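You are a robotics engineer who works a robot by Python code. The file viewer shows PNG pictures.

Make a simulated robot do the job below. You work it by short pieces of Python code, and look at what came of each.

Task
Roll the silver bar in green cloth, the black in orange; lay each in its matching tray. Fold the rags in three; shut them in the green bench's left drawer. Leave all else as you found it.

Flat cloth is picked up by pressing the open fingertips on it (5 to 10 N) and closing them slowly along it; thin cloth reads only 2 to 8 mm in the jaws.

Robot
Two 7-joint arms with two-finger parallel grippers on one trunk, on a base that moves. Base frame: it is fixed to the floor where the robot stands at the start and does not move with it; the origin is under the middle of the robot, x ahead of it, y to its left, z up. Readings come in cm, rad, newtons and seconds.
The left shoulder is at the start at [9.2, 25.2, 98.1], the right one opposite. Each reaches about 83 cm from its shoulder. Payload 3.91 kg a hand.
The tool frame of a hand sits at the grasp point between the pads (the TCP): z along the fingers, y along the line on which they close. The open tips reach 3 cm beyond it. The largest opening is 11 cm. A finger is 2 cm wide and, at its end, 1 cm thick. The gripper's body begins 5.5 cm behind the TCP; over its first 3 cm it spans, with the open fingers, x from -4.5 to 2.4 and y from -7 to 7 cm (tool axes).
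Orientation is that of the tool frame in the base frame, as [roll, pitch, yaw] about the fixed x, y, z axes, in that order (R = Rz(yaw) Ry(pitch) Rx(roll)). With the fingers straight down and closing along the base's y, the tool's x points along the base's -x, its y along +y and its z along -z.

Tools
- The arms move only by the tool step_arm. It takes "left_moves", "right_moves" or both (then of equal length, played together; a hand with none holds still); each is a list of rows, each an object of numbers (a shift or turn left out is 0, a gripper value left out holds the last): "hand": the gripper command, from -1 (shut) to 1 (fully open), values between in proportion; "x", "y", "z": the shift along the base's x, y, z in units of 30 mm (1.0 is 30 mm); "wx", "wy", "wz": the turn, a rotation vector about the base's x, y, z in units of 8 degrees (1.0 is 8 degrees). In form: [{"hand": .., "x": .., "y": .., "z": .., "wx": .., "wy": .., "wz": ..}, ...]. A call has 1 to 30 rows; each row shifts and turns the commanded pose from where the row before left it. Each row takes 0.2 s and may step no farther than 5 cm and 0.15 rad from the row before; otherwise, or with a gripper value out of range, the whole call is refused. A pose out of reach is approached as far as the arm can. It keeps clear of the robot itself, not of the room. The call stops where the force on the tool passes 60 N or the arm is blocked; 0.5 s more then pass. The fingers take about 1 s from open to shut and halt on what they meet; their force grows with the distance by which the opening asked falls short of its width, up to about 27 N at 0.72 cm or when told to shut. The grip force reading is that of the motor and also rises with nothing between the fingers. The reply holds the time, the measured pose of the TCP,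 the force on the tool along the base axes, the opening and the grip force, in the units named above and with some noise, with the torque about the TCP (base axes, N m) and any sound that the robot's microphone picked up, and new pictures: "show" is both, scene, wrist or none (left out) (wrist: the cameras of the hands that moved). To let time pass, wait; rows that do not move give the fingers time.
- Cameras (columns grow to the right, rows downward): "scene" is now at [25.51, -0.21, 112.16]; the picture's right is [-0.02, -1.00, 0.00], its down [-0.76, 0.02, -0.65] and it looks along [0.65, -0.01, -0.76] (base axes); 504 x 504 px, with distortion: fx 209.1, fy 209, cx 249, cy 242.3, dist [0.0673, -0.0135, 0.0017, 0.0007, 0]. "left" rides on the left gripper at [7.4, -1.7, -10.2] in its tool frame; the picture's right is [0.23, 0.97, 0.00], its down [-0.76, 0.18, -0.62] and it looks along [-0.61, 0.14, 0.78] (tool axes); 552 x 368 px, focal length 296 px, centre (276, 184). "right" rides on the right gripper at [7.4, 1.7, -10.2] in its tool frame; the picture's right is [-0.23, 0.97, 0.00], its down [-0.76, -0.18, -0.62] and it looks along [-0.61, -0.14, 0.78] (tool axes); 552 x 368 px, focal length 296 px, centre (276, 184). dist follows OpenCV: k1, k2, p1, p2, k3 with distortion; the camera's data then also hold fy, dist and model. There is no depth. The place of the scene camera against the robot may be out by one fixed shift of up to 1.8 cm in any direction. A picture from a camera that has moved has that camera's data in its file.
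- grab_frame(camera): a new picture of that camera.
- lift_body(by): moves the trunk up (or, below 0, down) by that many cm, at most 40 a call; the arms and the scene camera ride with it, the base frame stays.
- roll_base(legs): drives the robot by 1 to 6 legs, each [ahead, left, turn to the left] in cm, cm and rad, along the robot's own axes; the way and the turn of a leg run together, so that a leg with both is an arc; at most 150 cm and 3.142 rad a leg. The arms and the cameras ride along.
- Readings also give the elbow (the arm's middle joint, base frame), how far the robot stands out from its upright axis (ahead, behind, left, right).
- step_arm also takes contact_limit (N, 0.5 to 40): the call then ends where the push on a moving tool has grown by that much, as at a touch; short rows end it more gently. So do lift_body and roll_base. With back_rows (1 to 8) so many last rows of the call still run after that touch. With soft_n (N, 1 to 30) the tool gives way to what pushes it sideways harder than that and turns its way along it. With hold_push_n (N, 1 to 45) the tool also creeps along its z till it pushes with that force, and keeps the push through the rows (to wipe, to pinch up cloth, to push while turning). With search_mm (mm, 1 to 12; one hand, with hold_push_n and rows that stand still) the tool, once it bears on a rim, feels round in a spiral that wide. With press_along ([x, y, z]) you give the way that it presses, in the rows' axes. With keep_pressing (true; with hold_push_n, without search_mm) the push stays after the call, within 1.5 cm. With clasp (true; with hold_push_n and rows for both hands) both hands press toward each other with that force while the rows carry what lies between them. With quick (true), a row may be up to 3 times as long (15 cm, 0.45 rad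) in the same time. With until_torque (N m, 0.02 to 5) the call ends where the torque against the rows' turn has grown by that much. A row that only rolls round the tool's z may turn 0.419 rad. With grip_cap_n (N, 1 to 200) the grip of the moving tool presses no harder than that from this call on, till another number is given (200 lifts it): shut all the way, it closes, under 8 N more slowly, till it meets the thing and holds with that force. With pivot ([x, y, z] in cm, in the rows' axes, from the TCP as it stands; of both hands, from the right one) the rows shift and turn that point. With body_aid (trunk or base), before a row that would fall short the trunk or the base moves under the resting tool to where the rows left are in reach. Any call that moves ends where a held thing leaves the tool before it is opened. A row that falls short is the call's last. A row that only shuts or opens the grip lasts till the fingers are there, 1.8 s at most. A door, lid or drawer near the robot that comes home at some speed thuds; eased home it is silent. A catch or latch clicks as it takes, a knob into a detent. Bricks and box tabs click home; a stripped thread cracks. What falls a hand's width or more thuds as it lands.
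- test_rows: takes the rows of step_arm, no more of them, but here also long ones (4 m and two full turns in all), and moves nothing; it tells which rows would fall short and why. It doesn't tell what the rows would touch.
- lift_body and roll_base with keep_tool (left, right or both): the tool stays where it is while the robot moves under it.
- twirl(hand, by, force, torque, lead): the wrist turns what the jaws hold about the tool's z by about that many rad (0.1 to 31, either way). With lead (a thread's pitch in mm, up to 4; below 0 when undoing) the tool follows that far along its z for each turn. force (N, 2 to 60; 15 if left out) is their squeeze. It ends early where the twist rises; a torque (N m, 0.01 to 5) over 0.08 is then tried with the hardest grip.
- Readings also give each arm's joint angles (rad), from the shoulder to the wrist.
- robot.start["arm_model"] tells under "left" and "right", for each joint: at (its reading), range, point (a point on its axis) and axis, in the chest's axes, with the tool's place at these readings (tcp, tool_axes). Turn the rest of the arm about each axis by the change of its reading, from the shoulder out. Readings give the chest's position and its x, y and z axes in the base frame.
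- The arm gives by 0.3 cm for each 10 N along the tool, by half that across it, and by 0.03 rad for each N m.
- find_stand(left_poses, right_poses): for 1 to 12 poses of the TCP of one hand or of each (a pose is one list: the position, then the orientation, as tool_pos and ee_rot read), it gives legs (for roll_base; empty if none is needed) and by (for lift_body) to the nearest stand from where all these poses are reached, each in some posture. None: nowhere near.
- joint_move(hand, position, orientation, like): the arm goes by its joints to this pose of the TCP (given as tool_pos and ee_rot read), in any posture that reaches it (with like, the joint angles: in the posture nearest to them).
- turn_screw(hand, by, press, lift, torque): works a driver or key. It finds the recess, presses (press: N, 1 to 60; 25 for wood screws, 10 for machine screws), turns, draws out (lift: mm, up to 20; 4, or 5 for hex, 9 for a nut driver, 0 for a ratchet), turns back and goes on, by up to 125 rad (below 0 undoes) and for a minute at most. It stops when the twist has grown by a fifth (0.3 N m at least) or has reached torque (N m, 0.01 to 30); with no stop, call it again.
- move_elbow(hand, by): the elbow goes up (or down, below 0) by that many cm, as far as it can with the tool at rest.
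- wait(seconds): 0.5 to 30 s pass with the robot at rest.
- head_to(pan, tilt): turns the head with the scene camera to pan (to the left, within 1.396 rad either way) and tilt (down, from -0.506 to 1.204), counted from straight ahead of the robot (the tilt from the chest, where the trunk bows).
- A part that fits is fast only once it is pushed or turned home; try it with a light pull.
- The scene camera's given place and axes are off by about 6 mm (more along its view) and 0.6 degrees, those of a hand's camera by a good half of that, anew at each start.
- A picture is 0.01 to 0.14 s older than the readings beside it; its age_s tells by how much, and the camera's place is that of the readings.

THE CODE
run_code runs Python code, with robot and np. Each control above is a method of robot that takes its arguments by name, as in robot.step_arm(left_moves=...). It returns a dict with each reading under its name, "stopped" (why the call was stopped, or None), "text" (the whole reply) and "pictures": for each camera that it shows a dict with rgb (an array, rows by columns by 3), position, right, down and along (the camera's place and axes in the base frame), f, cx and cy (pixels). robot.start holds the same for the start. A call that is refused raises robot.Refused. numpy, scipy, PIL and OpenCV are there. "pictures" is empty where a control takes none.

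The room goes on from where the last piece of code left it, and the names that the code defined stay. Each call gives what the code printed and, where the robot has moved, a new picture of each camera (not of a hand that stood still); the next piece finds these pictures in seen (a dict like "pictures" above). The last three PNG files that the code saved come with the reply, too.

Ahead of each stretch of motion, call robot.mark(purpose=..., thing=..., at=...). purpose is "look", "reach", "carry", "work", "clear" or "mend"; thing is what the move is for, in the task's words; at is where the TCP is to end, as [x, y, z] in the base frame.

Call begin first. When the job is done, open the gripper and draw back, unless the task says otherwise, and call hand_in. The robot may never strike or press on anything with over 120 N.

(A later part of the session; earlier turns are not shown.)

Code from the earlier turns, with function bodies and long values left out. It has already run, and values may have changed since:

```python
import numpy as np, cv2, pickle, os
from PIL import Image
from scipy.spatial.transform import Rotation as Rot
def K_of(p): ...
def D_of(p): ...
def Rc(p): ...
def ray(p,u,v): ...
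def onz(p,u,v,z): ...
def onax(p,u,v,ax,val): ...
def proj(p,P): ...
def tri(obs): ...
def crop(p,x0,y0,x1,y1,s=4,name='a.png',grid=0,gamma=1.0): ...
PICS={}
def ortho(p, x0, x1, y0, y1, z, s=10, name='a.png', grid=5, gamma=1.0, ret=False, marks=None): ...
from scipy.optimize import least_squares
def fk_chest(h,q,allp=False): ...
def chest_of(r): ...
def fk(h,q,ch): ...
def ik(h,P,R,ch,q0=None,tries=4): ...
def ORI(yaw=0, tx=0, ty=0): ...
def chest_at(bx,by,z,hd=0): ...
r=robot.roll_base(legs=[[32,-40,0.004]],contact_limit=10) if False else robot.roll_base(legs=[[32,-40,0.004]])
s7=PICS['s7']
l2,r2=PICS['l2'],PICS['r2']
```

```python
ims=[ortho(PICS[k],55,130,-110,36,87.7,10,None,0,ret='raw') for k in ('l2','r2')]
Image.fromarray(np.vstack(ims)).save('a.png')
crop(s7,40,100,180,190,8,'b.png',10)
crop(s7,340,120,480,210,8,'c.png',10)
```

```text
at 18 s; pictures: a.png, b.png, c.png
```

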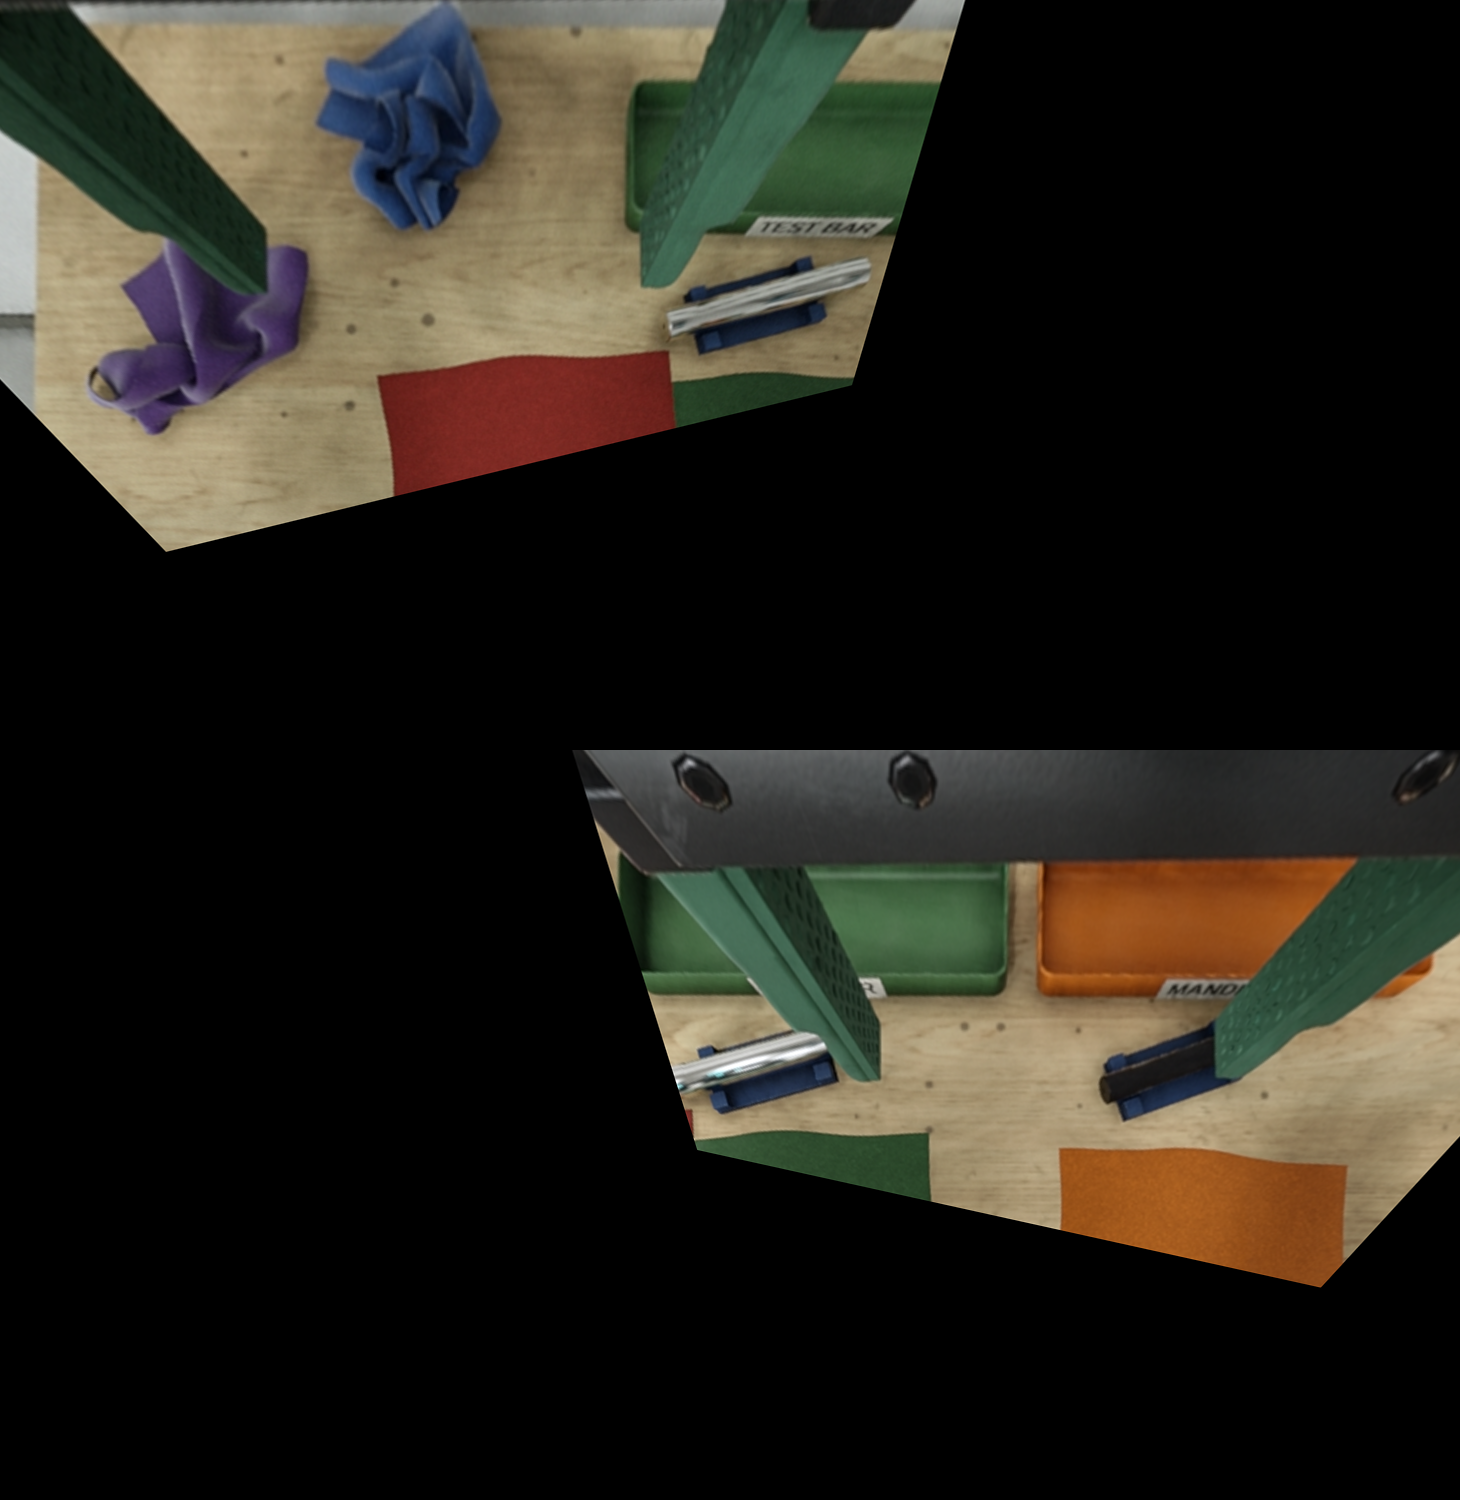

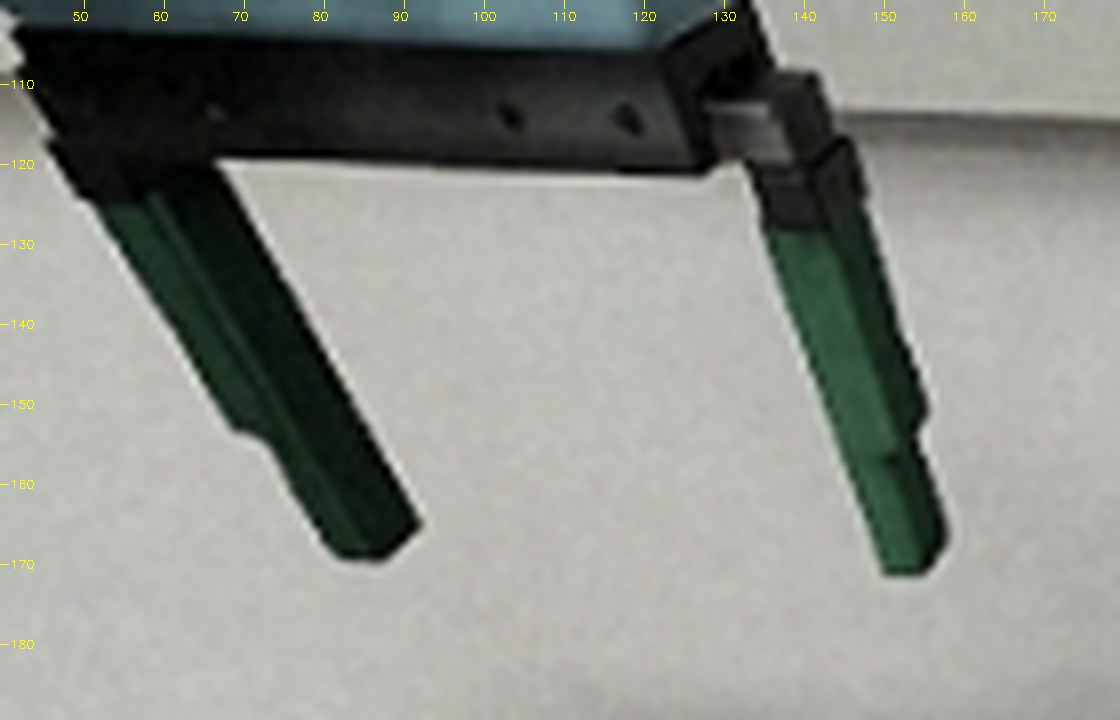

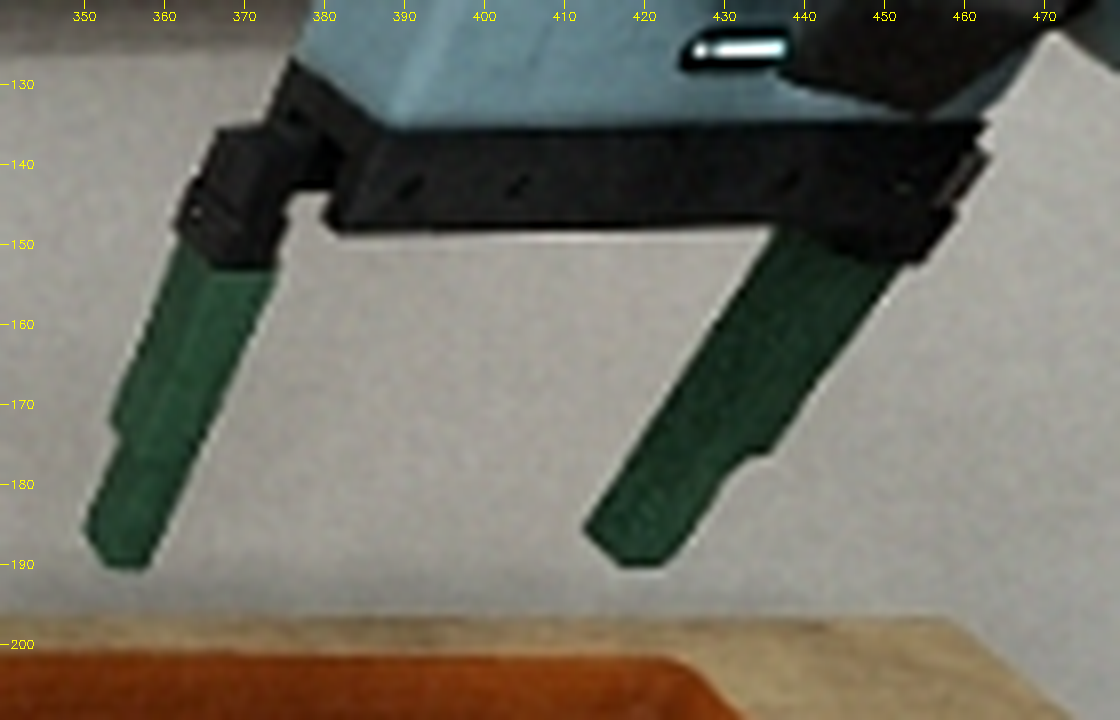

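```python
FE=[(97.4,-6.8),(96.6,1.0),(101.3,-3.5),(88.8,1.2),(88.0,8.0),(114.6,11.9),(102.5,-59.9),(102.4,-63.6),(101.9,-71.6),(94.1,-71.8),(95.0,-90.7),(95.9,-56.3),(73.8,-59.9),(63.1,0.9),
(91.9,-1.6),(94.2,-31.6),(59,-3.7),(61.5,-33.6),(91.9,-56.3),(61.8,-56.7),(89.8,-69.7),(87.8,-99.1),(60.1,-67.4)]
def patch(p,c,h,z=88,s=10):
    im=ortho(p,c[0]-h,c[0]+h+1e-6,c[1]-h,c[1]+h+1e-6,z,s,None,0,ret='raw').astype(np.float32)
    return cv2.GaussianBlur(im,(0,0),1.5)
def match(pref,c,p,z=88,h=2,S=5,c2=None):
    c2=c if c2 is None else c2
    T=patch(pref,c,h,z);I=patch(p,c2,S,z)
    m=cv2.matchTemplate(I,T,cv2.TM_CCOEFF_NORMED);_,v,_,l=cv2.minMaxLoc(m)
    P=np.array([c2[0]+(S-h)-l[1]/10,c2[1]+(S-h)-l[0]/10,z]);return v,P
OBS=[]
for i,c in enumerate(FE):
    OBS.append(('s7',i,proj(s7,[c[0],c[1],88])[0]))
    out=[]
    for k in ('s0','s2','s5','s6','l0','l1','l2','r0','r1','r2'):
        p=PICS[k];uv=proj(p,[c[0],c[1],88])[0];H,W=p['rgb'].shape[:2]
        if not(3<uv[0]<W-3 and 3<uv[1]<H-3):continue
        v,P=match(s7,c,p,S=4.5)
        if v>0.8: OBS.append((k,i,proj(p,P)[0]));out.append('%s:%.2f(%.1f,%.1f)'%(k,v,P[0]-c[0],P[1]-c[1]))
    print(c,' '.join(out))
```

```text
(97.4, -6.8) s0:0.94(-2.1,0.4) s2:0.95(-0.1,0.7) s5:0.93(-1.1,0.6) s6:0.95(-1.3,0.4) l2:0.98(0.5,0.0)
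(96.6, 1.0) s0:0.83(-1.9,0.1) s5:0.83(-1.0,0.4) s6:0.89(-1.3,0.2) l2:0.96(0.4,-0.3)
(101.3, -3.5) s2:0.92(0.0,0.8) s5:0.85(-1.1,0.6) s6:0.92(-1.4,0.4) l2:0.92(0.3,0.0)
(88.8, 1.2) s0:0.92(-1.6,0.1) s5:0.93(-0.9,0.4) s6:0.94(-1.2,0.2) l2:0.97(0.6,-0.3)
(88.0, 8.0) l1:0.85(-0.5,1.0) l2:0.91(0.6,-0.6)
(114.6, 11.9) s6:0.89(-1.6,0.1) l2:0.87(-0.1,-0.5)
(102.5, -59.9) s2:0.83(2.5,1.6) s5:0.93(-1.2,1.1) s6:0.96(-1.8,1.2) r2:0.95(-0.3,-0.6)
(102.4, -63.6) s5:0.90(-1.2,1.2) s6:0.93(-1.7,1.3) r2:0.94(-0.1,-0.5)
(101.9, -71.6) s2:0.88(-0.7,1.0) s5:0.90(0.9,2.5) s6:0.96(-1.7,1.5) r2:0.98(-0.1,-0.1)
(94.1, -71.8) r2:0.80(0.2,0.0)
(95.0, -90.7) r2:0.91(0.4,0.5)
(95.9, -56.3) s5:0.82(-1.2,1.1) s6:0.89(-1.5,1.2) r2:0.93(0.0,-0.7)
(73.8, -59.9) s2:0.90(-0.5,0.7) s5:0.92(-0.9,1.0) s6:0.93(-1.1,1.0)
(63.1, 0.9) s0:0.92(-0.7,-0.0) s2:0.93(-0.3,0.5) s5:0.89(-0.7,0.2) s6:0.92(-0.6,0.1) l1:0.95(0.2,1.1) r1:0.95(-0.7,-1.3)
(91.9, -1.6) s0:0.97(-1.5,0.2) s2:0.99(0.0,0.6) s5:0.98(-0.9,0.3) s6:0.99(-1.1,0.1) l2:0.98(0.5,-0.3)
(94.2, -31.6) s2:0.91(-0.3,0.7) s5:0.93(-1.0,0.7) s6:0.92(-1.3,0.7) l2:0.87(0.5,0.8)
(59, -3.7) 
(61.5, -33.6) s0:0.92(-0.9,0.6) s2:0.99(-0.4,0.5) s5:0.99(-0.6,0.5) s6:0.99(-0.7,0.4) r0:0.97(-2.0,1.1) r1:0.99(-0.4,0.4)
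(91.9, -56.3) s2:0.98(-0.4,0.7) s5:0.98(-1.1,1.0) s6:0.99(-1.4,1.0) r2:0.99(0.0,-0.7)
(61.8, -56.7) s2:0.98(-0.5,0.8) s5:0.99(-0.7,0.8) s6:0.99(-0.8,0.9) r1:0.99(-0.2,1.4)
(89.8, -69.7) s2:0.95(-0.6,0.7) s5:0.96(-1.3,1.2) s6:0.96(-1.4,1.4) r2:0.98(0.2,-0.2)
(87.8, -99.1) s2:0.83(-0.8,1.0) r2:0.97(0.6,0.8)
(60.1, -67.4) s2:0.98(-0.7,0.9) s5:0.99(-0.8,1.1) s6:0.98(-1.0,1.2) r1:0.98(-0.1,1.8)
at 18 s; pictures: none, as the robot has not moved
```

```python
def toolpose(r,h): return np.array(r[h+'_tool_pos'],float),Rot.from_euler('xyz',r[h+'_ee_rot']).as_matrix()
LAST=r
TIP=[]
for h,k,lst in [('left','s7',[((-1,5.5,3),(92.2,165)),((1,5.5,3),(87,169.8)),((1,-5.5,3),(149.7,171.5))]),
                ('right','s7',[((1,5.5,3),(358,190.8)),((-1,-5.5,3),(412.3,185.5)),((1,-5.5,3),(417,190.3))]),
                ('left','l2',[((1,5.5,3),(387,151)),((-1,5.5,3),(371.7,178.5)),((1,-5.5,3),(168,106.5))]),
                ('right','r2',[((1,-5.5,3),(163.5,138.7)),((-1,-5.5,3),(180,166))])]:
    P,R=toolpose(r,h)
    for t_,uv in lst:
        X=P+R@np.array(t_,float);TIP.append((k,X,np.array(uv),h));print(h,k,proj(PICS[k],X)[0]-uv)
def corr(p,d):
    q=dict(p);R=Rc(p);q['position']=np.array(p['position'])+R.T@d[:3]
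    Rn=Rot.from_rotvec(d[3:6]).as_matrix()@R
    q['right'],q['down'],q['along']=Rn;return q
def shift(p,d,c=(0,0,0)):
    q=dict(p);Rw=Rot.from_rotvec(d[3:6]).as_matrix();c=np.array(c,float)
    q['position']=Rw@(np.array(p['position'])-c)+c+d[:3]
    for k in('right','down','along'):q[k]=Rw@np.array(p[k])
    return q
keys=sorted(set(o[0] for o in OBS))
def unpack(x):
    C={'s':x[:6],'l':x[6:12],'r':x[12:18]};Z=x[18];st0=x[19:22];per=x[22:22+6*len(keys)].reshape(-1,6);F=x[22+6*len(keys):].reshape(-1,2)
    pp={}
    for j,k in enumerate(keys):
        p=corr(PICS[k],C[k[0]]);p=shift(p,per[j],p['position'])
        if k not in('s7','l2','r2'): p=shift(p,np.r_[st0[:2],0,0,0,st0[2]])
        pp[k]=p
    return C,Z,st0,per,F,pp
def res(x):
    C,Z,st0,per,F,pp=unpack(x);o=[]
    for k,i,uv in OBS:o+=list((proj(pp[k],[*F[i],Z])[0]-uv)/0.5)
    for k,X,uv,h in TIP:o+=list((proj(pp[k],X)[0]-uv)/2)
    o+=list(C['s']/[1,1,1,.01,.01,.01])+list(C['l']/[.3,.3,.3,.007,.007,.007])+list(C['r']/[.3,.3,.3,.007,.007,.007])+list(st0/[1,1,.01])
    for j,k in enumerate(keys):o+=list(per[j]/([.15]*3+[.002]*3 if k[0]=='s' else [.25]*3+[.007]*3))
    return np.array(o)
x0=np.r_[np.zeros(18),88,np.zeros(3+6*len(keys)),np.array(FE).ravel()]
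s=least_squares(res,x0,loss='soft_l1',max_nfev=25,x_scale='jac')
C,Z,st0,per,F,pp=unpack(s.x)
np.set_printoptions(precision=3)
print(C,Z,st0);print(dict(zip(keys,per)));print(np.median(abs(s.fun)),np.sort(abs(s.fun))[-15:])
np.set_printoptions(precision=2)
print(F-np.array(FE))
```

```text
left s7 [5.16 6.19]
left s7 [4.91 6.49]
left s7 [2.45 6.27]
right s7 [-4.72  6.29]
right s7 [-7.28  5.5 ]
right s7 [-6.77  6.09]
left l2 [-3.98 -6.1 ]
left l2 [-4.67 -3.48]
left l2 [-2.77 -8.27]
right r2 [3.47 4.35]
right r2 [3.15 7.51]
{'s': array([-0.173,  1.172,  1.46 , -0.006, -0.003,  0.004]), 'l': array([-0.094, -0.266,  0.109, -0.002, -0.001, -0.002]), 'r': array([-0.025,  0.288,  0.16 , -0.   ,  0.   , -0.002])} 85.72270424515519 [ 0.217  0.326 -0.002]
{'l1': array([-0.095, -0.02 , -0.007, -0.001,  0.003, -0.001]), 'l2': array([ 0.011, -0.072, -0.095,  0.002, -0.001,  0.001]), 'r0': array([ 0.088, -0.033,  0.068, -0.001, -0.001,  0.   ]), 'r1': array([-0.117, -0.101,  0.069,  0.002,  0.003, -0.001]), 'r2': array([-0.018,  0.151,  0.025,  0.001, -0.002, -0.001]), 's0': array([ 0.081, -0.009, -0.054,  0.   , -0.001, -0.   ]), 's2': array([-0.051,  0.186,  0.016,  0.001,  0.001,  0.001]), 's5': array([-0.101, -0.015,  0.039, -0.001,  0.001, -0.001]), 's6': array([ 0.116, -0.036,  0.045, -0.001, -0.002,  0.   ]), 's7': array([ 0.072,  0.023,  0.04 ,  0.001, -0.   , -0.   ])}
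0.1977739637621454 [ 0.908  0.96   0.968  1.042  1.053  1.114  1.172  1.222  1.24   1.316  1.46   1.82   4.621  9.696 10.272]
[[ 1.18  0.45]
 [ 1.07  0.48]
 [ 1.18  0.57]
 [ 0.94  0.47]
 [ 0.91  0.48]
 [ 1.37  0.76]
 [ 1.51 -0.34]
 [ 1.66 -0.45]
 [ 1.63 -0.5 ]
 [ 1.45 -0.42]
 [ 1.63 -0.97]
 [ 1.41 -0.22]
 [ 0.94 -0.28]
 [ 0.66  0.32]
 [ 1.    0.38]
 [ 1.09  0.18]
 [ 0.6   0.26]
 [ 0.69 -0.  ]
 [ 1.19 -0.22]
 [ 0.77 -0.21]
 [ 1.22 -0.47]
 [ 1.4  -1.09]
 [ 0.72 -0.32]]
at 18 s; pictures: none, as the robot has not moved
```

```python
from scipy.interpolate import PchipInterpolator, CubicSpline
from scipy.spatial.transform import Slerp
CAL={'scene':C['s'].copy(),'left':C['l'].copy(),'right':C['r'].copy()}
ZT=85.7
def cal(p,cam): return corr(p,CAL[cam])
def snap(cam='scene',key=None):
    g=robot.grab_frame(camera=cam);p=cal(g['pictures'][cam],cam)
    if key:PICS[key]=p
    return p
GAP={'left':11.,'right':11.}
def brief(r):
    s='t=%.1f stopped=%s'%(r['time_s'],r['stopped'])
    for h in('left','right'):
        if h+'_tool_pos' in r: s+='\n %s pos%s rot%s F%s gap %.2f gf %.1f'%(h[0],r[h+'_tool_pos'],r[h+'_ee_rot'],r[h+'_wrist_force'],r[h+'_finger_gap'],r[h+'_gripper_force'])
    known=('time_s','left_','right_','trunk travel','robot x','stands out','chest ','head pan','stopped')
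    for l in r['text'].split('\n'):
        if not l.startswith(known): s+='\n  '+l
    print(s)
def upd(r):
    global LAST
    L=dict(LAST);L.update(r);LAST=L;return r
def cur(h): return toolpose(LAST,h)
def dense(h,wps,start=None,n=200):
    # wps: list of (pos, R or None, gap or None)
    P0,R0=start if start is not None else cur(h)
    Ps=[P0];Rs=[R0];Gs=[GAP[h]]
    for w in wps:
        w=list(w)+[None]*(3-len(w))
        Ps.append(np.array(w[0],float) if w[0] is not None else Ps[-1]);Rs.append(w[1] if w[1] is not None else Rs[-1]);Gs.append(w[2] if w[2] is not None else Gs[-1])
    Ps=np.array(Ps);RR=Rot.from_matrix(np.array(Rs))
    d=np.linalg.norm(np.diff(Ps,axis=0),axis=1);a=(RR[1:]*RR[:-1].inv()).magnitude()
    return Ps,RR,np.array(Gs),d,a
def plan(L=None,R=None,v=3.5,w=0.13,n=None,ease=True,start={}):
    D={h:dense(h,x,start.get(h)) for h,x in(('left',L),('right',R)) if x}
    cost={h:np.maximum(np.maximum(d[3]/v,d[4]/w),1e-3) for h,d in D.items()}
    same=len(set(len(c) for c in cost.values()))==1
    if same:
        cc=np.max(list(cost.values()),axis=0);cost={h:cc for h in cost}
    T=max(c.sum() for c in cost.values())
    N=n or int(np.ceil(T+(1.5 if ease else 0)))
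    while True:
        wt=np.ones(N)
        if ease and N>=3: wt[0]=wt[-1]=.45
        if ease and N>=6: wt[1]=wt[-2]=.85
        u=np.r_[0,np.cumsum(wt)/wt.sum()];u[-1]=1;out={};ok=True
        for h,(Ps,RR,Gs,d,a) in D.items():
            k=np.r_[0,np.cumsum(cost[h])/cost[h].sum()];k[-1]=1
            P=PchipInterpolator(k,Ps)(u);Q=Slerp(k,RR)(u);G=np.interp(u,k,Gs)
            dP=np.diff(P,axis=0);dR=(Q[1:]*Q[:-1].inv()).as_rotvec()
            if np.linalg.norm(dP,axis=1).max()>4.9 or np.linalg.norm(dR,axis=1).max()>.148: ok=False
            rows=[]
            for i in range(N):
                ro=dict(x=dP[i,0]/3,y=dP[i,1]/3,z=dP[i,2]/3,wx=np.degrees(dR[i,0])/8,wy=np.degrees(dR[i,1])/8,wz=np.degrees(dR[i,2])/8)
                if np.ptp(Gs)>1e-6: ro['hand']=np.clip(G[i+1]/5.5-1,-1,1)
                rows.append({a_:float(b_) for a_,b_ in ro.items()})
            out[h+'_moves']=rows
        if ok:break
        N+=1
    return out,{h:d[2][-1] for h,d in D.items()}
def test(L=None,R=None,**k):
    rows,_=plan(L,R,**k);N=len(list(rows.values())[0])
    if N>30: rows,_=plan(L,R,**{**k,'v':4.8,'w':.147});rows={a:b[:30] for a,b in rows.items()}
    t=robot.test_rows(**rows);print(N,'rows:',t['text']);return t
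def go(L=None,R=None,v=3.5,w=0.13,n=None,ease=True,quiet=False,start={},**kw):
    rows,g=plan(L,R,v,w,n,ease,start);N=len(list(rows.values())[0])
    parts=int(np.ceil(N/30));step=int(np.ceil(N/parts))
    for i in range(0,N,step):
        r=upd(robot.step_arm(**{a:b[i:i+step] for a,b in rows.items()},**kw))
        if r['stopped']:break
    GAP.update(g)
    if not quiet:brief(r)
    return r
def rows(L=None,R=None,quiet=False,**kw):
    a={}
    for h,x in(('left',L),('right',R)):
        if x is None: continue
        rr=[]
        for ro in x:
            o={}
            for k_,v_ in ro.items():
                if k_ in'xyz':o[k_]=float(v_)/3
                elif k_=='gap':o['hand']=float(np.clip(v_/5.5-1,-1,1));GAP[h]=v_
                else:o[k_]=float(v_)/8
            rr.append(o or {'x':0.})
        a[h+'_moves']=rr
    r=upd(robot.step_arm(**a,**kw))
    if not quiet:brief(r)
    return r
S=snap('scene','s7c');Lc=cal(PICS['l2'],'left');Rr_=cal(PICS['r2'],'right')
ortho(S,52,130,-112,36,ZT,10,'a.png',5)
print('bar left end',tri([(S,225,242),(Lc,152.5,79)]))
print('bar right end',tri([(S,281.5,232.5),(Lc,13,83)]))
print('black left end',tri([(S,360,245),(Rr_,229.5,116.5)]))
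print('post fl',tri([(S,240.5,246),(Lc,118.5,62),(Rr_,519,49)]))
print('post fr',tri([(Lc,43,64),(Rr_,430.5,88)]))
print('post bl',tri([(Lc,130.5,94.5),(Rr_,519.5,83)]))
test(L=[([79,-7,100],ORI(-70)),([77.5,-6.5,91],ORI(-90)),([77.5,-6.5,88.7],),([77.5,5,88.7],)])
test(L=[([79,-7,100],ORI(70)),([77.5,-6.5,91],ORI(90)),([77.5,-6.5,88.7],),([77.5,5,88.7],)])
```

```text
bar left end (array([ 96.96, -30.39,  87.73]), [array([ 0., -0.]), array([0.1, 0. ])])
bar right end (array([101.82, -49.73,  88.29]), [array([ 0.5, -0.8]), array([ 1.9, -1.3])])
black left end (array([ 96.31, -74.44,  87.86]), [array([0.6, 0.3]), array([1.1, 0.5])])
post fl (array([ 95.79, -35.45,  87.05]), [array([-0.4,  0.2]), array([-0.8, -0.7]), array([-0.4,  1.2])])
post fr (array([ 98.65, -46.  ,  86.98]), [array([ 0. , -0.6]), array([0.1, 0.7])])
post bl (array([100.57, -34.02,  86.88]), [array([ 0. , -0.2]), array([0.1, 0.3])])
18 rows: every row is in reach
18 rows: every row is in reach
at 18 s; pictures: scene, a.png
```

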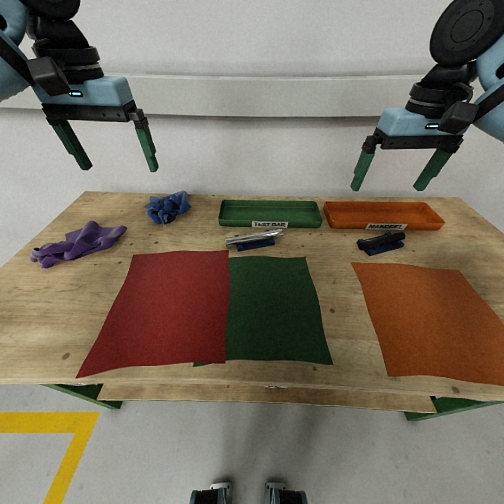

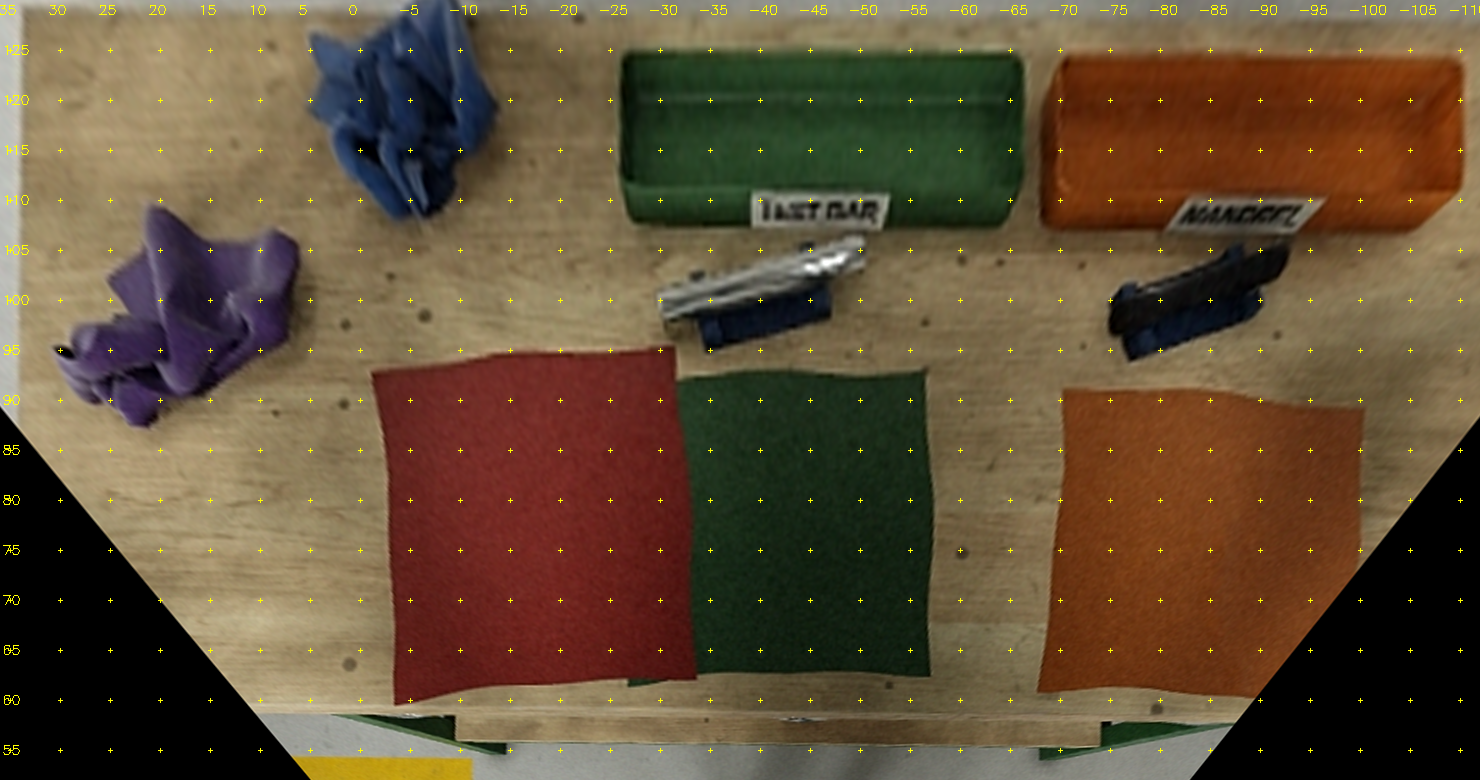

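```python
robot.mark(purpose="reach",thing="red rag",at=[77.5,-6,88.7])
r=go(L=[([78.5,-7,100],ORI(-75)),([77.5,-6,91.5],ORI(-90))])
r=rows(L=[dict(z=-0.5)]*10,contact_limit=3)
print(r['text'])
```

```text
t=21.1 stopped=None
 l pos[77.58, -6.08, 91.51] rot[-3.136, -0.004, 1.569] F[0.1, 0.0, 0.3] gap 10.99 gf 0.0
 r pos[86.28, -65.36, 117.54] rot[-3.138, -0.005, -3.131] F[0.2, 0.1, -0.1] gap 10.99 gf 0.1
  left joints allow a turn about the tool's z of: [2.094, -3.84]
t=22.8 stopped=stopped in row 6 (left hand): the force on the tool changed by as much as was asked; the commanded pose now lies on the row's line, as far along as the tool got
 l pos[77.59, -6.17, 89.38] rot[-3.138, -0.004, 1.573] F[0.2, 0.4, 0.5] gap 10.99 gf 0.0
 r pos[86.26, -65.37, 117.52] rot[-3.138, -0.005, -3.131] F[0.0, 0.0, -0.2] gap 10.99 gf 0.0
  left joints allow a turn about the tool's z of: [2.094, -3.84]
time_s: 22.8
left_tool_pos: [77.59, -6.17, 89.38]
left_ee_rot: [-3.138, -0.004, 1.573]
left_wrist_force: [0.2, 0.4, 0.5]
left_torque: [-0.03, -0.03, 0.0]
left_finger_gap: 10.99
left_gripper_force: 0.0
left_joint angles: [1.511, 1.002, -1.564, 1.766, 1.342, -1.347, -0.794]
left_elbow: [54.39, 12.59, 115.99]
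right_tool_pos: [86.26, -65.37, 117.52]
right_ee_rot: [-3.138, -0.005, -3.131]
right_wrist_force: [0.0, 0.0, -0.2]
right_torque: [0.0, 0.0, 0.0]
right_finger_gap: 10.99
right_gripper_force: 0.0
right_joint angles: [1.838, 0.665, -1.133, 1.433, 1.508, -2.011, 0.757]
right_elbow: [64.2, -82.49, 123.79]
left joints allow a turn about the tool's z of: [2.094, -3.84]
trunk travel left (down, up): [-47.9, 3.5]
robot x, y, heading: [32.98, -39.0, 0.014]
stands out: [59.0, 28.0, 58.0, 52.0]
chest position: [33.77, -39.37, 123.08]
chest axes: [[0.9641, 0.0133, -0.2652], [-0.0137, 0.9999, 0.0001], [0.2652, 0.0036, 0.9642]]
head pan, tilt: [0.002, 0.798]
stopped in row 6 (left hand): the force on the tool changed by as much as was asked; the commanded pose now lies on the row's line, as far along as the tool got
at 23 s; pictures: scene, left
```

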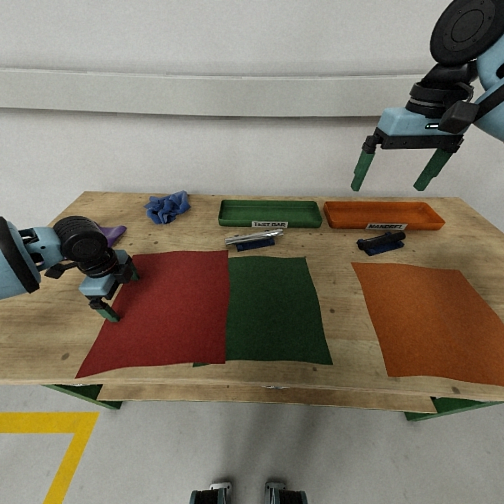

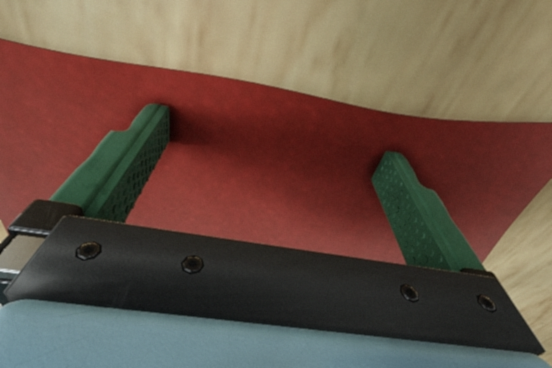

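```python
robot.mark(purpose="work",thing="red rag",at=[77.6,5,89.2])
r=rows(L=[{},dict(y=.5),dict(y=1)]+[dict(y=1.35)]*6+[dict(y=.9),dict(y=.5)],hold_push_n=3)
S=snap('scene');ortho(S,52,130,-80,36,86.2,10,'a.png',5)
```

```text
t=25.4 stopped=None
 l pos[77.53, 4.94, 89.36] rot[3.141, 0.0, 1.571] F[-0.2, -1.3, 2.5] gap 10.99 gf 0.2
 r pos[86.26, -65.38, 117.52] rot[-3.138, -0.005, -3.131] F[0.0, 0.0, -0.2] gap 10.99 gf 0.1
  left joints allow a turn about the tool's z of: [1.92, -4.014]
at 25 s; pictures: scene, left, a.png
```

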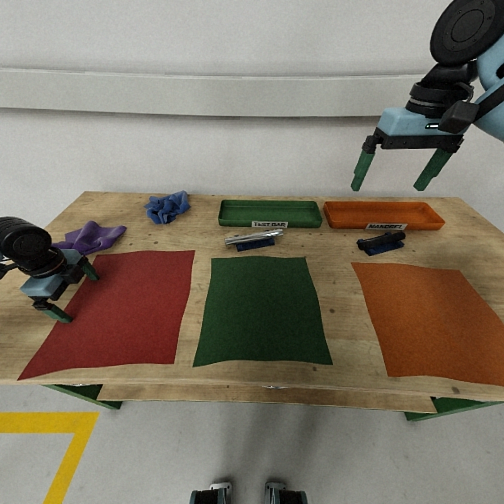

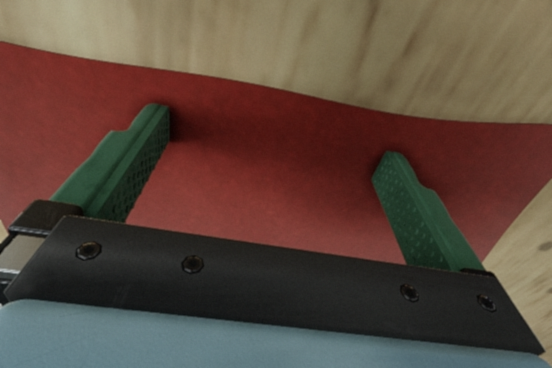

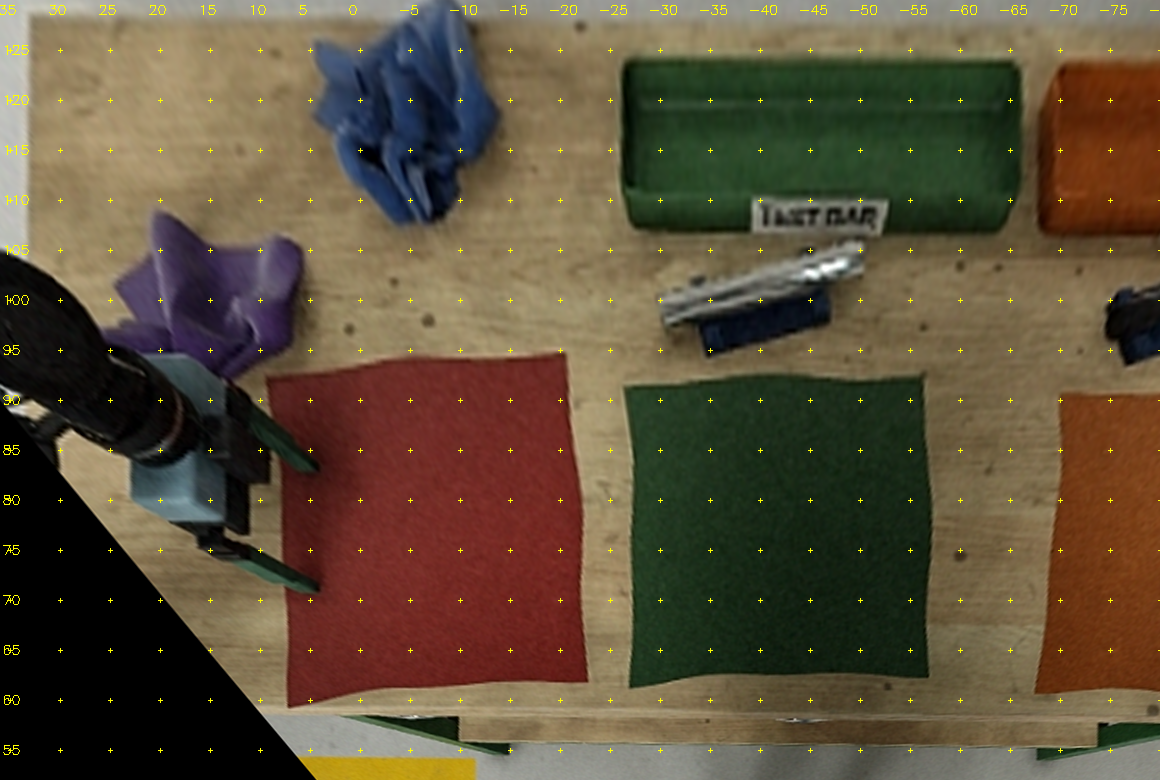

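```python
ZT=86.1
robot.mark(purpose="clear",thing="red rag",at=[66,-12,101])
r=go(L=[([77,4.5,93.5],),([66,-12,101],None,5)],quiet=True)
robot.mark(purpose="reach",thing="silver bar",at=[99.2,-40,90])
r=upd(robot.roll_base(legs=[[5,-3,-0.014]]));brief(r);print(r['robot x, y, heading'])
test(R=[([98,-43,103],ORI(95),6),([99.0,-40.1,96],ORI(104.5),4.6),([99.0,-40.1,90],)])
r=go(R=[([98,-43,103],ORI(95),6),([99.0,-40.1,96],ORI(104.5),4.6)])
Rp=snap('right','r3');S=snap('scene','s8')
ortho(Rp,88,110,-56,-26,87.7,35,'a.png',1)
```

```text
t=29.2 stopped=None
 l pos[71.23, -15.32, 100.91] rot[3.14, 0.004, 1.56] F[-0.3, 0.3, -0.1] gap 5.05 gf 0.1
 r pos[90.79, -68.99, 117.59] rot[-3.138, -0.005, 3.14] F[0.1, 0.2, -0.2] gap 10.99 gf 0.1
[37.07, -42.44, -0.006]
19 rows: right hand would fall short: row 16, 17, 18, 19 (row 16: the arm is stretched; short by 1.1 cm and 0.017 rad; the last pose is in reach with the trunk moved by -5.0 cm; with body_aid the robot looks for a place from which the rows are in reach)
t=33.0 stopped=None
 l pos[71.33, -15.36, 100.85] rot[3.141, 0.004, 1.56] F[0.1, 0.1, 0.1] gap 5.05 gf 0.0
 r pos[98.89, -40.8, 97.86] rot[-3.141, 0.0, -1.361] F[0.1, 0.0, -0.6] gap 4.89 gf 0.0
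  right hand out of reach, approached as far as the arm can: row 16 (row 16: the arm would meet the robot's body; short by 0.4 cm and 0.0 rad)
  right joints allow a turn about the tool's z of: [0.0, -1.745]
at 33 s; pictures: scene, right, left, a.png
```

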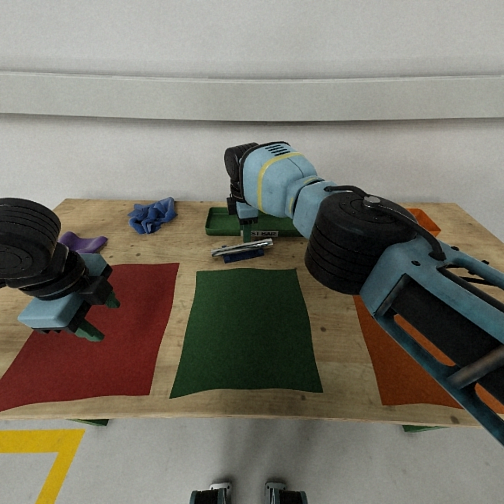

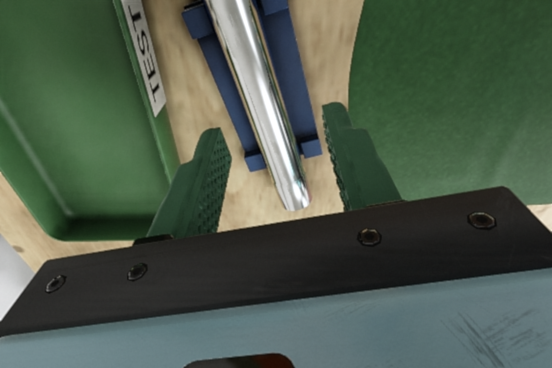

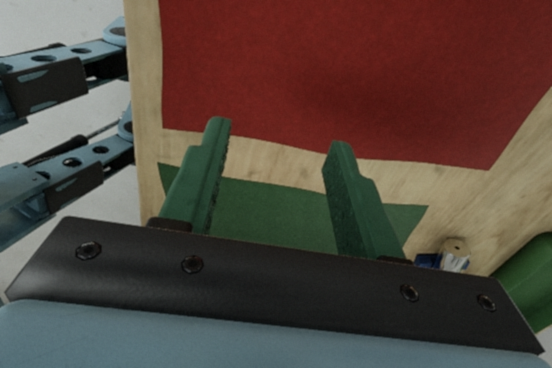

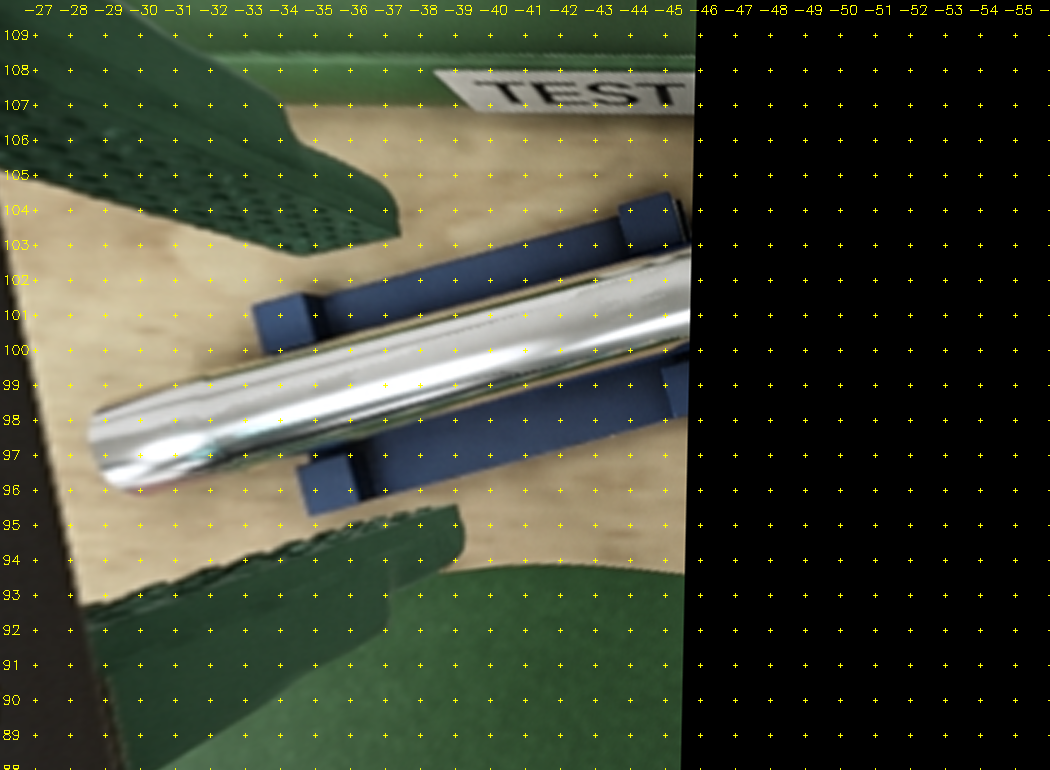

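```python
print(LAST['right_joint angles'])
r=upd(robot.lift_body(by=-8,keep_tool='both'));print(r['text'])
test(R=[([99.5,-40.1,95],ORI(104.5),4.6),([99.5,-40.1,90],)])
S=snap('scene','s9');Rp=snap('right','r4')
ortho(S,52,130,-80,0,86.2,13,'a.png',5)
ortho(Rp,88,110,-56,-26,87.7,35,'b.png',1)
```

```text
[1.737, -0.312, -1.524, 0.244, 1.47, -1.494, -1.223]
time_s: 35.0
left_tool_pos: [71.33, -15.37, 100.93]
left_ee_rot: [3.14, 0.0, 1.56]
left_wrist_force: [-0.1, -0.1, -0.1]
left_torque: [0.01, -0.01, -0.01]
left_finger_gap: 5.05
left_gripper_force: 0.0
left_joint angles: [1.943, 1.169, -1.213, 2.426, 1.751, -1.773, -0.314]
left_elbow: [59.6, 12.42, 113.21]
right_tool_pos: [98.85, -40.81, 97.92]
right_ee_rot: [-3.138, -0.003, -1.363]
right_wrist_force: [0.1, 0.1, -0.3]
right_torque: [-0.01, 0.01, -0.01]
right_finger_gap: 4.89
right_gripper_force: 0.0
right_joint angles: [2.051, -0.063, -1.459, 0.819, 1.499, -1.662, -0.899]
right_elbow: [77.01, -62.4, 114.38]
trunk travel left (down, up): [-39.9, 11.6]
robot x, y, heading: [37.09, -42.45, -0.006]
stands out: [67.0, 29.0, 61.0, 31.0]
chest position: [42.2, -42.37, 114.52]
chest axes: [[0.8925, 0.0007, -0.4511], [-0.0007, 1.0, 0.0], [0.4511, 0.0003, 0.8925]]
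head pan, tilt: [0.002, 0.798]
4 rows: every row is in reach
at 35 s; pictures: scene, a.png, b.png
```

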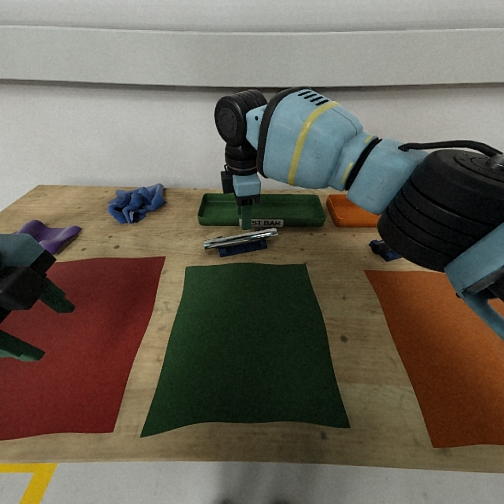

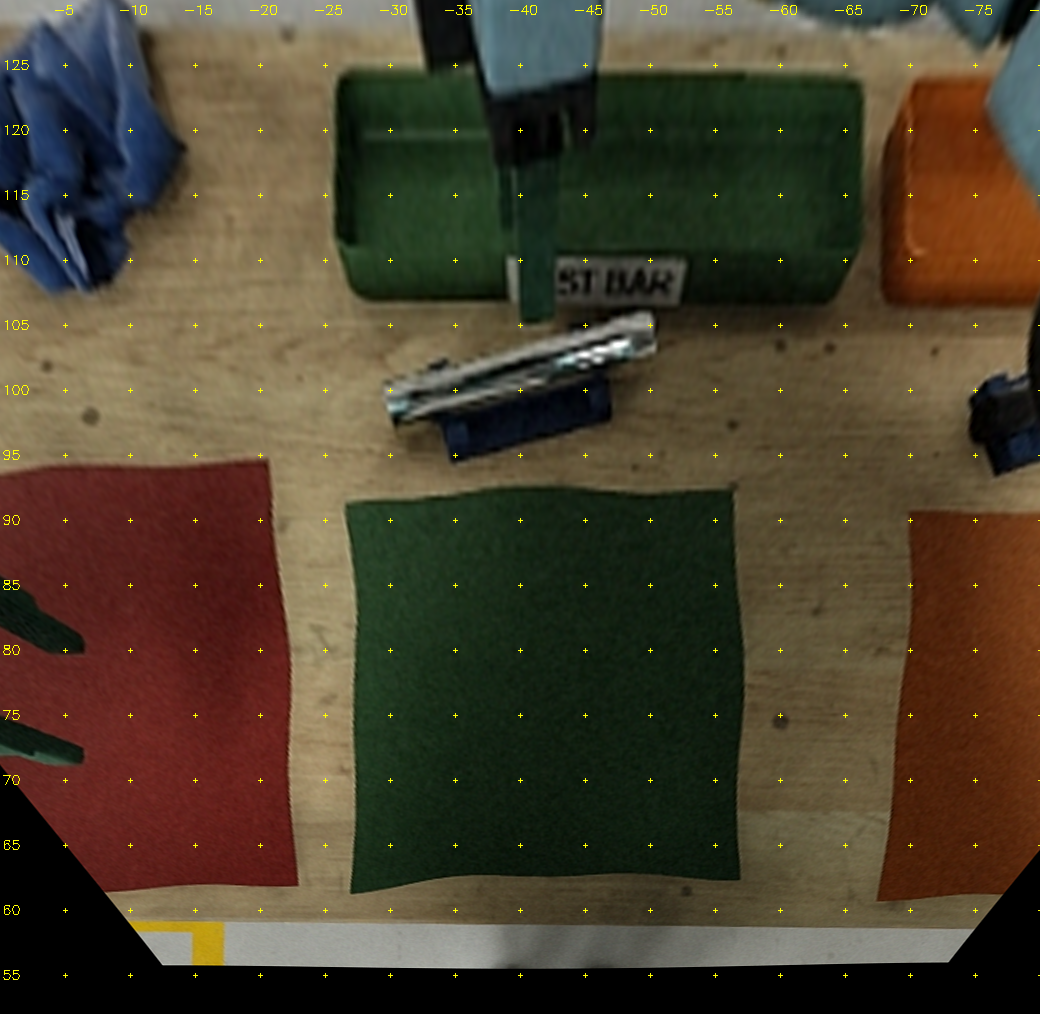

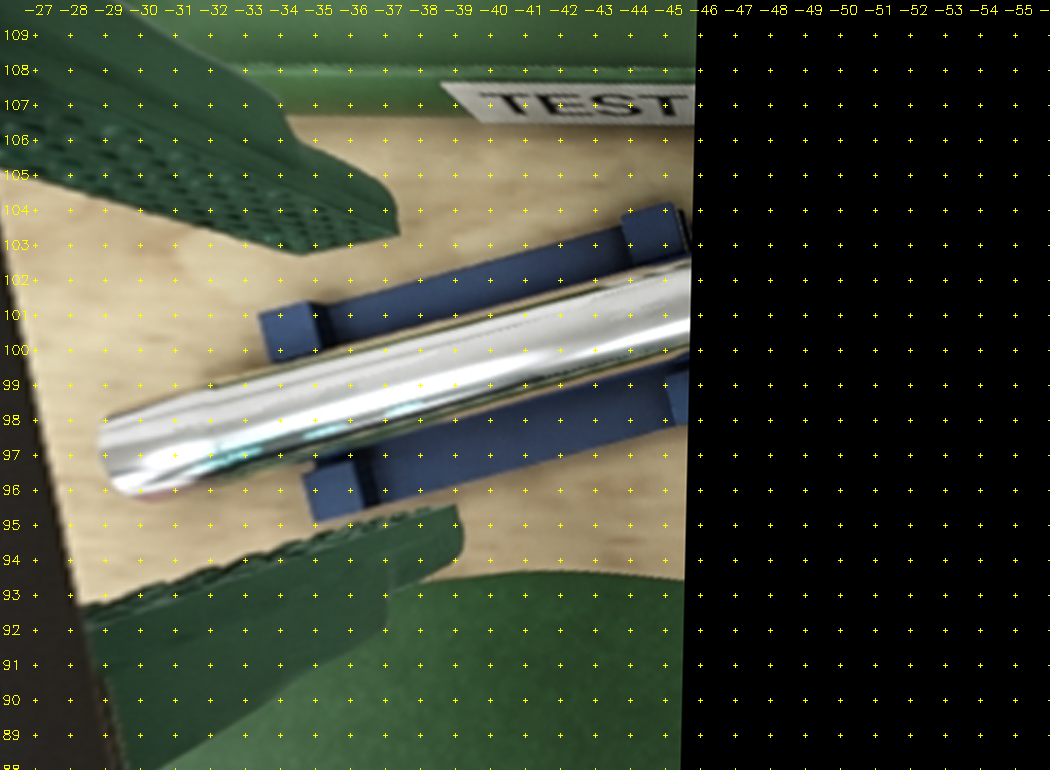

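```python
def tt(L=None,R=None):
    rw,_=plan(L,R,v=4.6,w=.145,ease=False)
    N=len(list(rw.values())[0])
    if N>30:
        k=int(np.ceil(N/30));rw2={}
        for a,b in rw.items():
            o=[]
            for i in range(0,N,k):
                g=b[i:i+k];R_=Rot.identity()
                for x in g:R_=Rot.from_rotvec(np.radians(8*np.array([x['wx'],x['wy'],x['wz']])))*R_
                rv=np.degrees(R_.as_rotvec())/8
                o.append(dict(x=sum(x['x'] for x in g),y=sum(x['y'] for x in g),z=sum(x['z'] for x in g),wx=float(rv[0]),wy=float(rv[1]),wz=float(rv[2])))
            rw2[a]=o
        rw=rw2
    t=robot.test_rows(**rw)['text'];print(len(list(rw.values())[0]),'rows:',t);return t
for x in (93,84,75,70,66,63):
    print(x);tt(L=[([x,-35,95],ORI(-90)),([x,-35,89.3],)],R=[([x,-49,95],ORI(90)),([x,-49,89.3],)])
for x in (84,75,70,66,63):
    print('single',x);tt(R=[([x,-42,97],ORI(0)),([x,-42,92],)])
```

```text
93
13 rows: every row is in reach
84
11 rows: every row is in reach
75
11 rows: every row is in reach
70
13 rows: every row is in reach
66
15 rows: every row is in reach
63
16 rows: left hand would fall short: row 4, 6 (row 4: joint 4 at its end (1 is at the shoulder); short by 1.2 cm and 0.0 rad; another posture of the arm reaches the last pose; with body_aid the robot looks for a place from which the rows are in reach)
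single 84
14 rows: every row is in reach
single 75
14 rows: every row is in reach
single 70
14 rows: every row is in reach
single 66
14 rows: every row is in reach
single 63
15 rows: every row is in reach
at 35 s; pictures: scene
```

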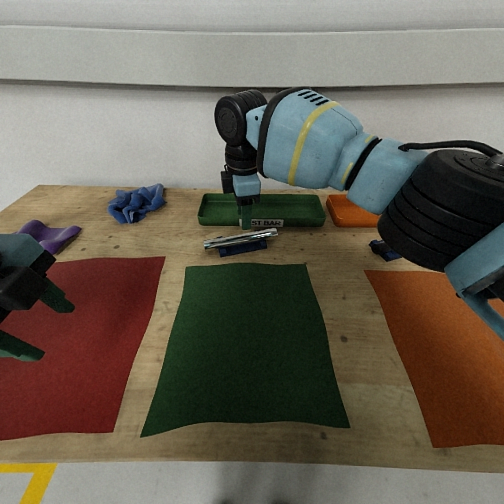

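```python
robot.mark(purpose="reach",thing="silver bar",at=[99.9,-40.1,90.1])
r=go(R=[([99.85,-40.1,93.5],ORI(105),4.6),([99.9,-40.1,90.1],)],v=2.2,quiet=True)
brief(r)
r=rows(R=[dict(gap=0)],show='wrist')
```

```text
t=36.6 stopped=None
 l pos[71.34, -15.38, 100.9] rot[3.14, 0.0, 1.56] F[0.2, 0.1, -0.3] gap 5.05 gf 0.0
 r pos[99.87, -40.02, 90.07] rot[3.136, -0.002, -1.309] F[0.1, 0.3, -0.3] gap 4.89 gf 0.0
  right joints allow a turn about the tool's z of: [4.014, -1.92]
t=37.4 stopped=None
 l pos[71.3, -15.37, 100.9] rot[3.14, 0.0, 1.56] F[0.2, -0.2, -0.3] gap 5.05 gf 0.1
 r pos[99.84, -40.02, 90.08] rot[3.135, -0.002, -1.3] F[-2.8, 0.0, -0.1] gap 2.97 gf 26.8
  right joints allow a turn about the tool's z of: [4.014, -1.92]
at 37 s; pictures: scene, right
```

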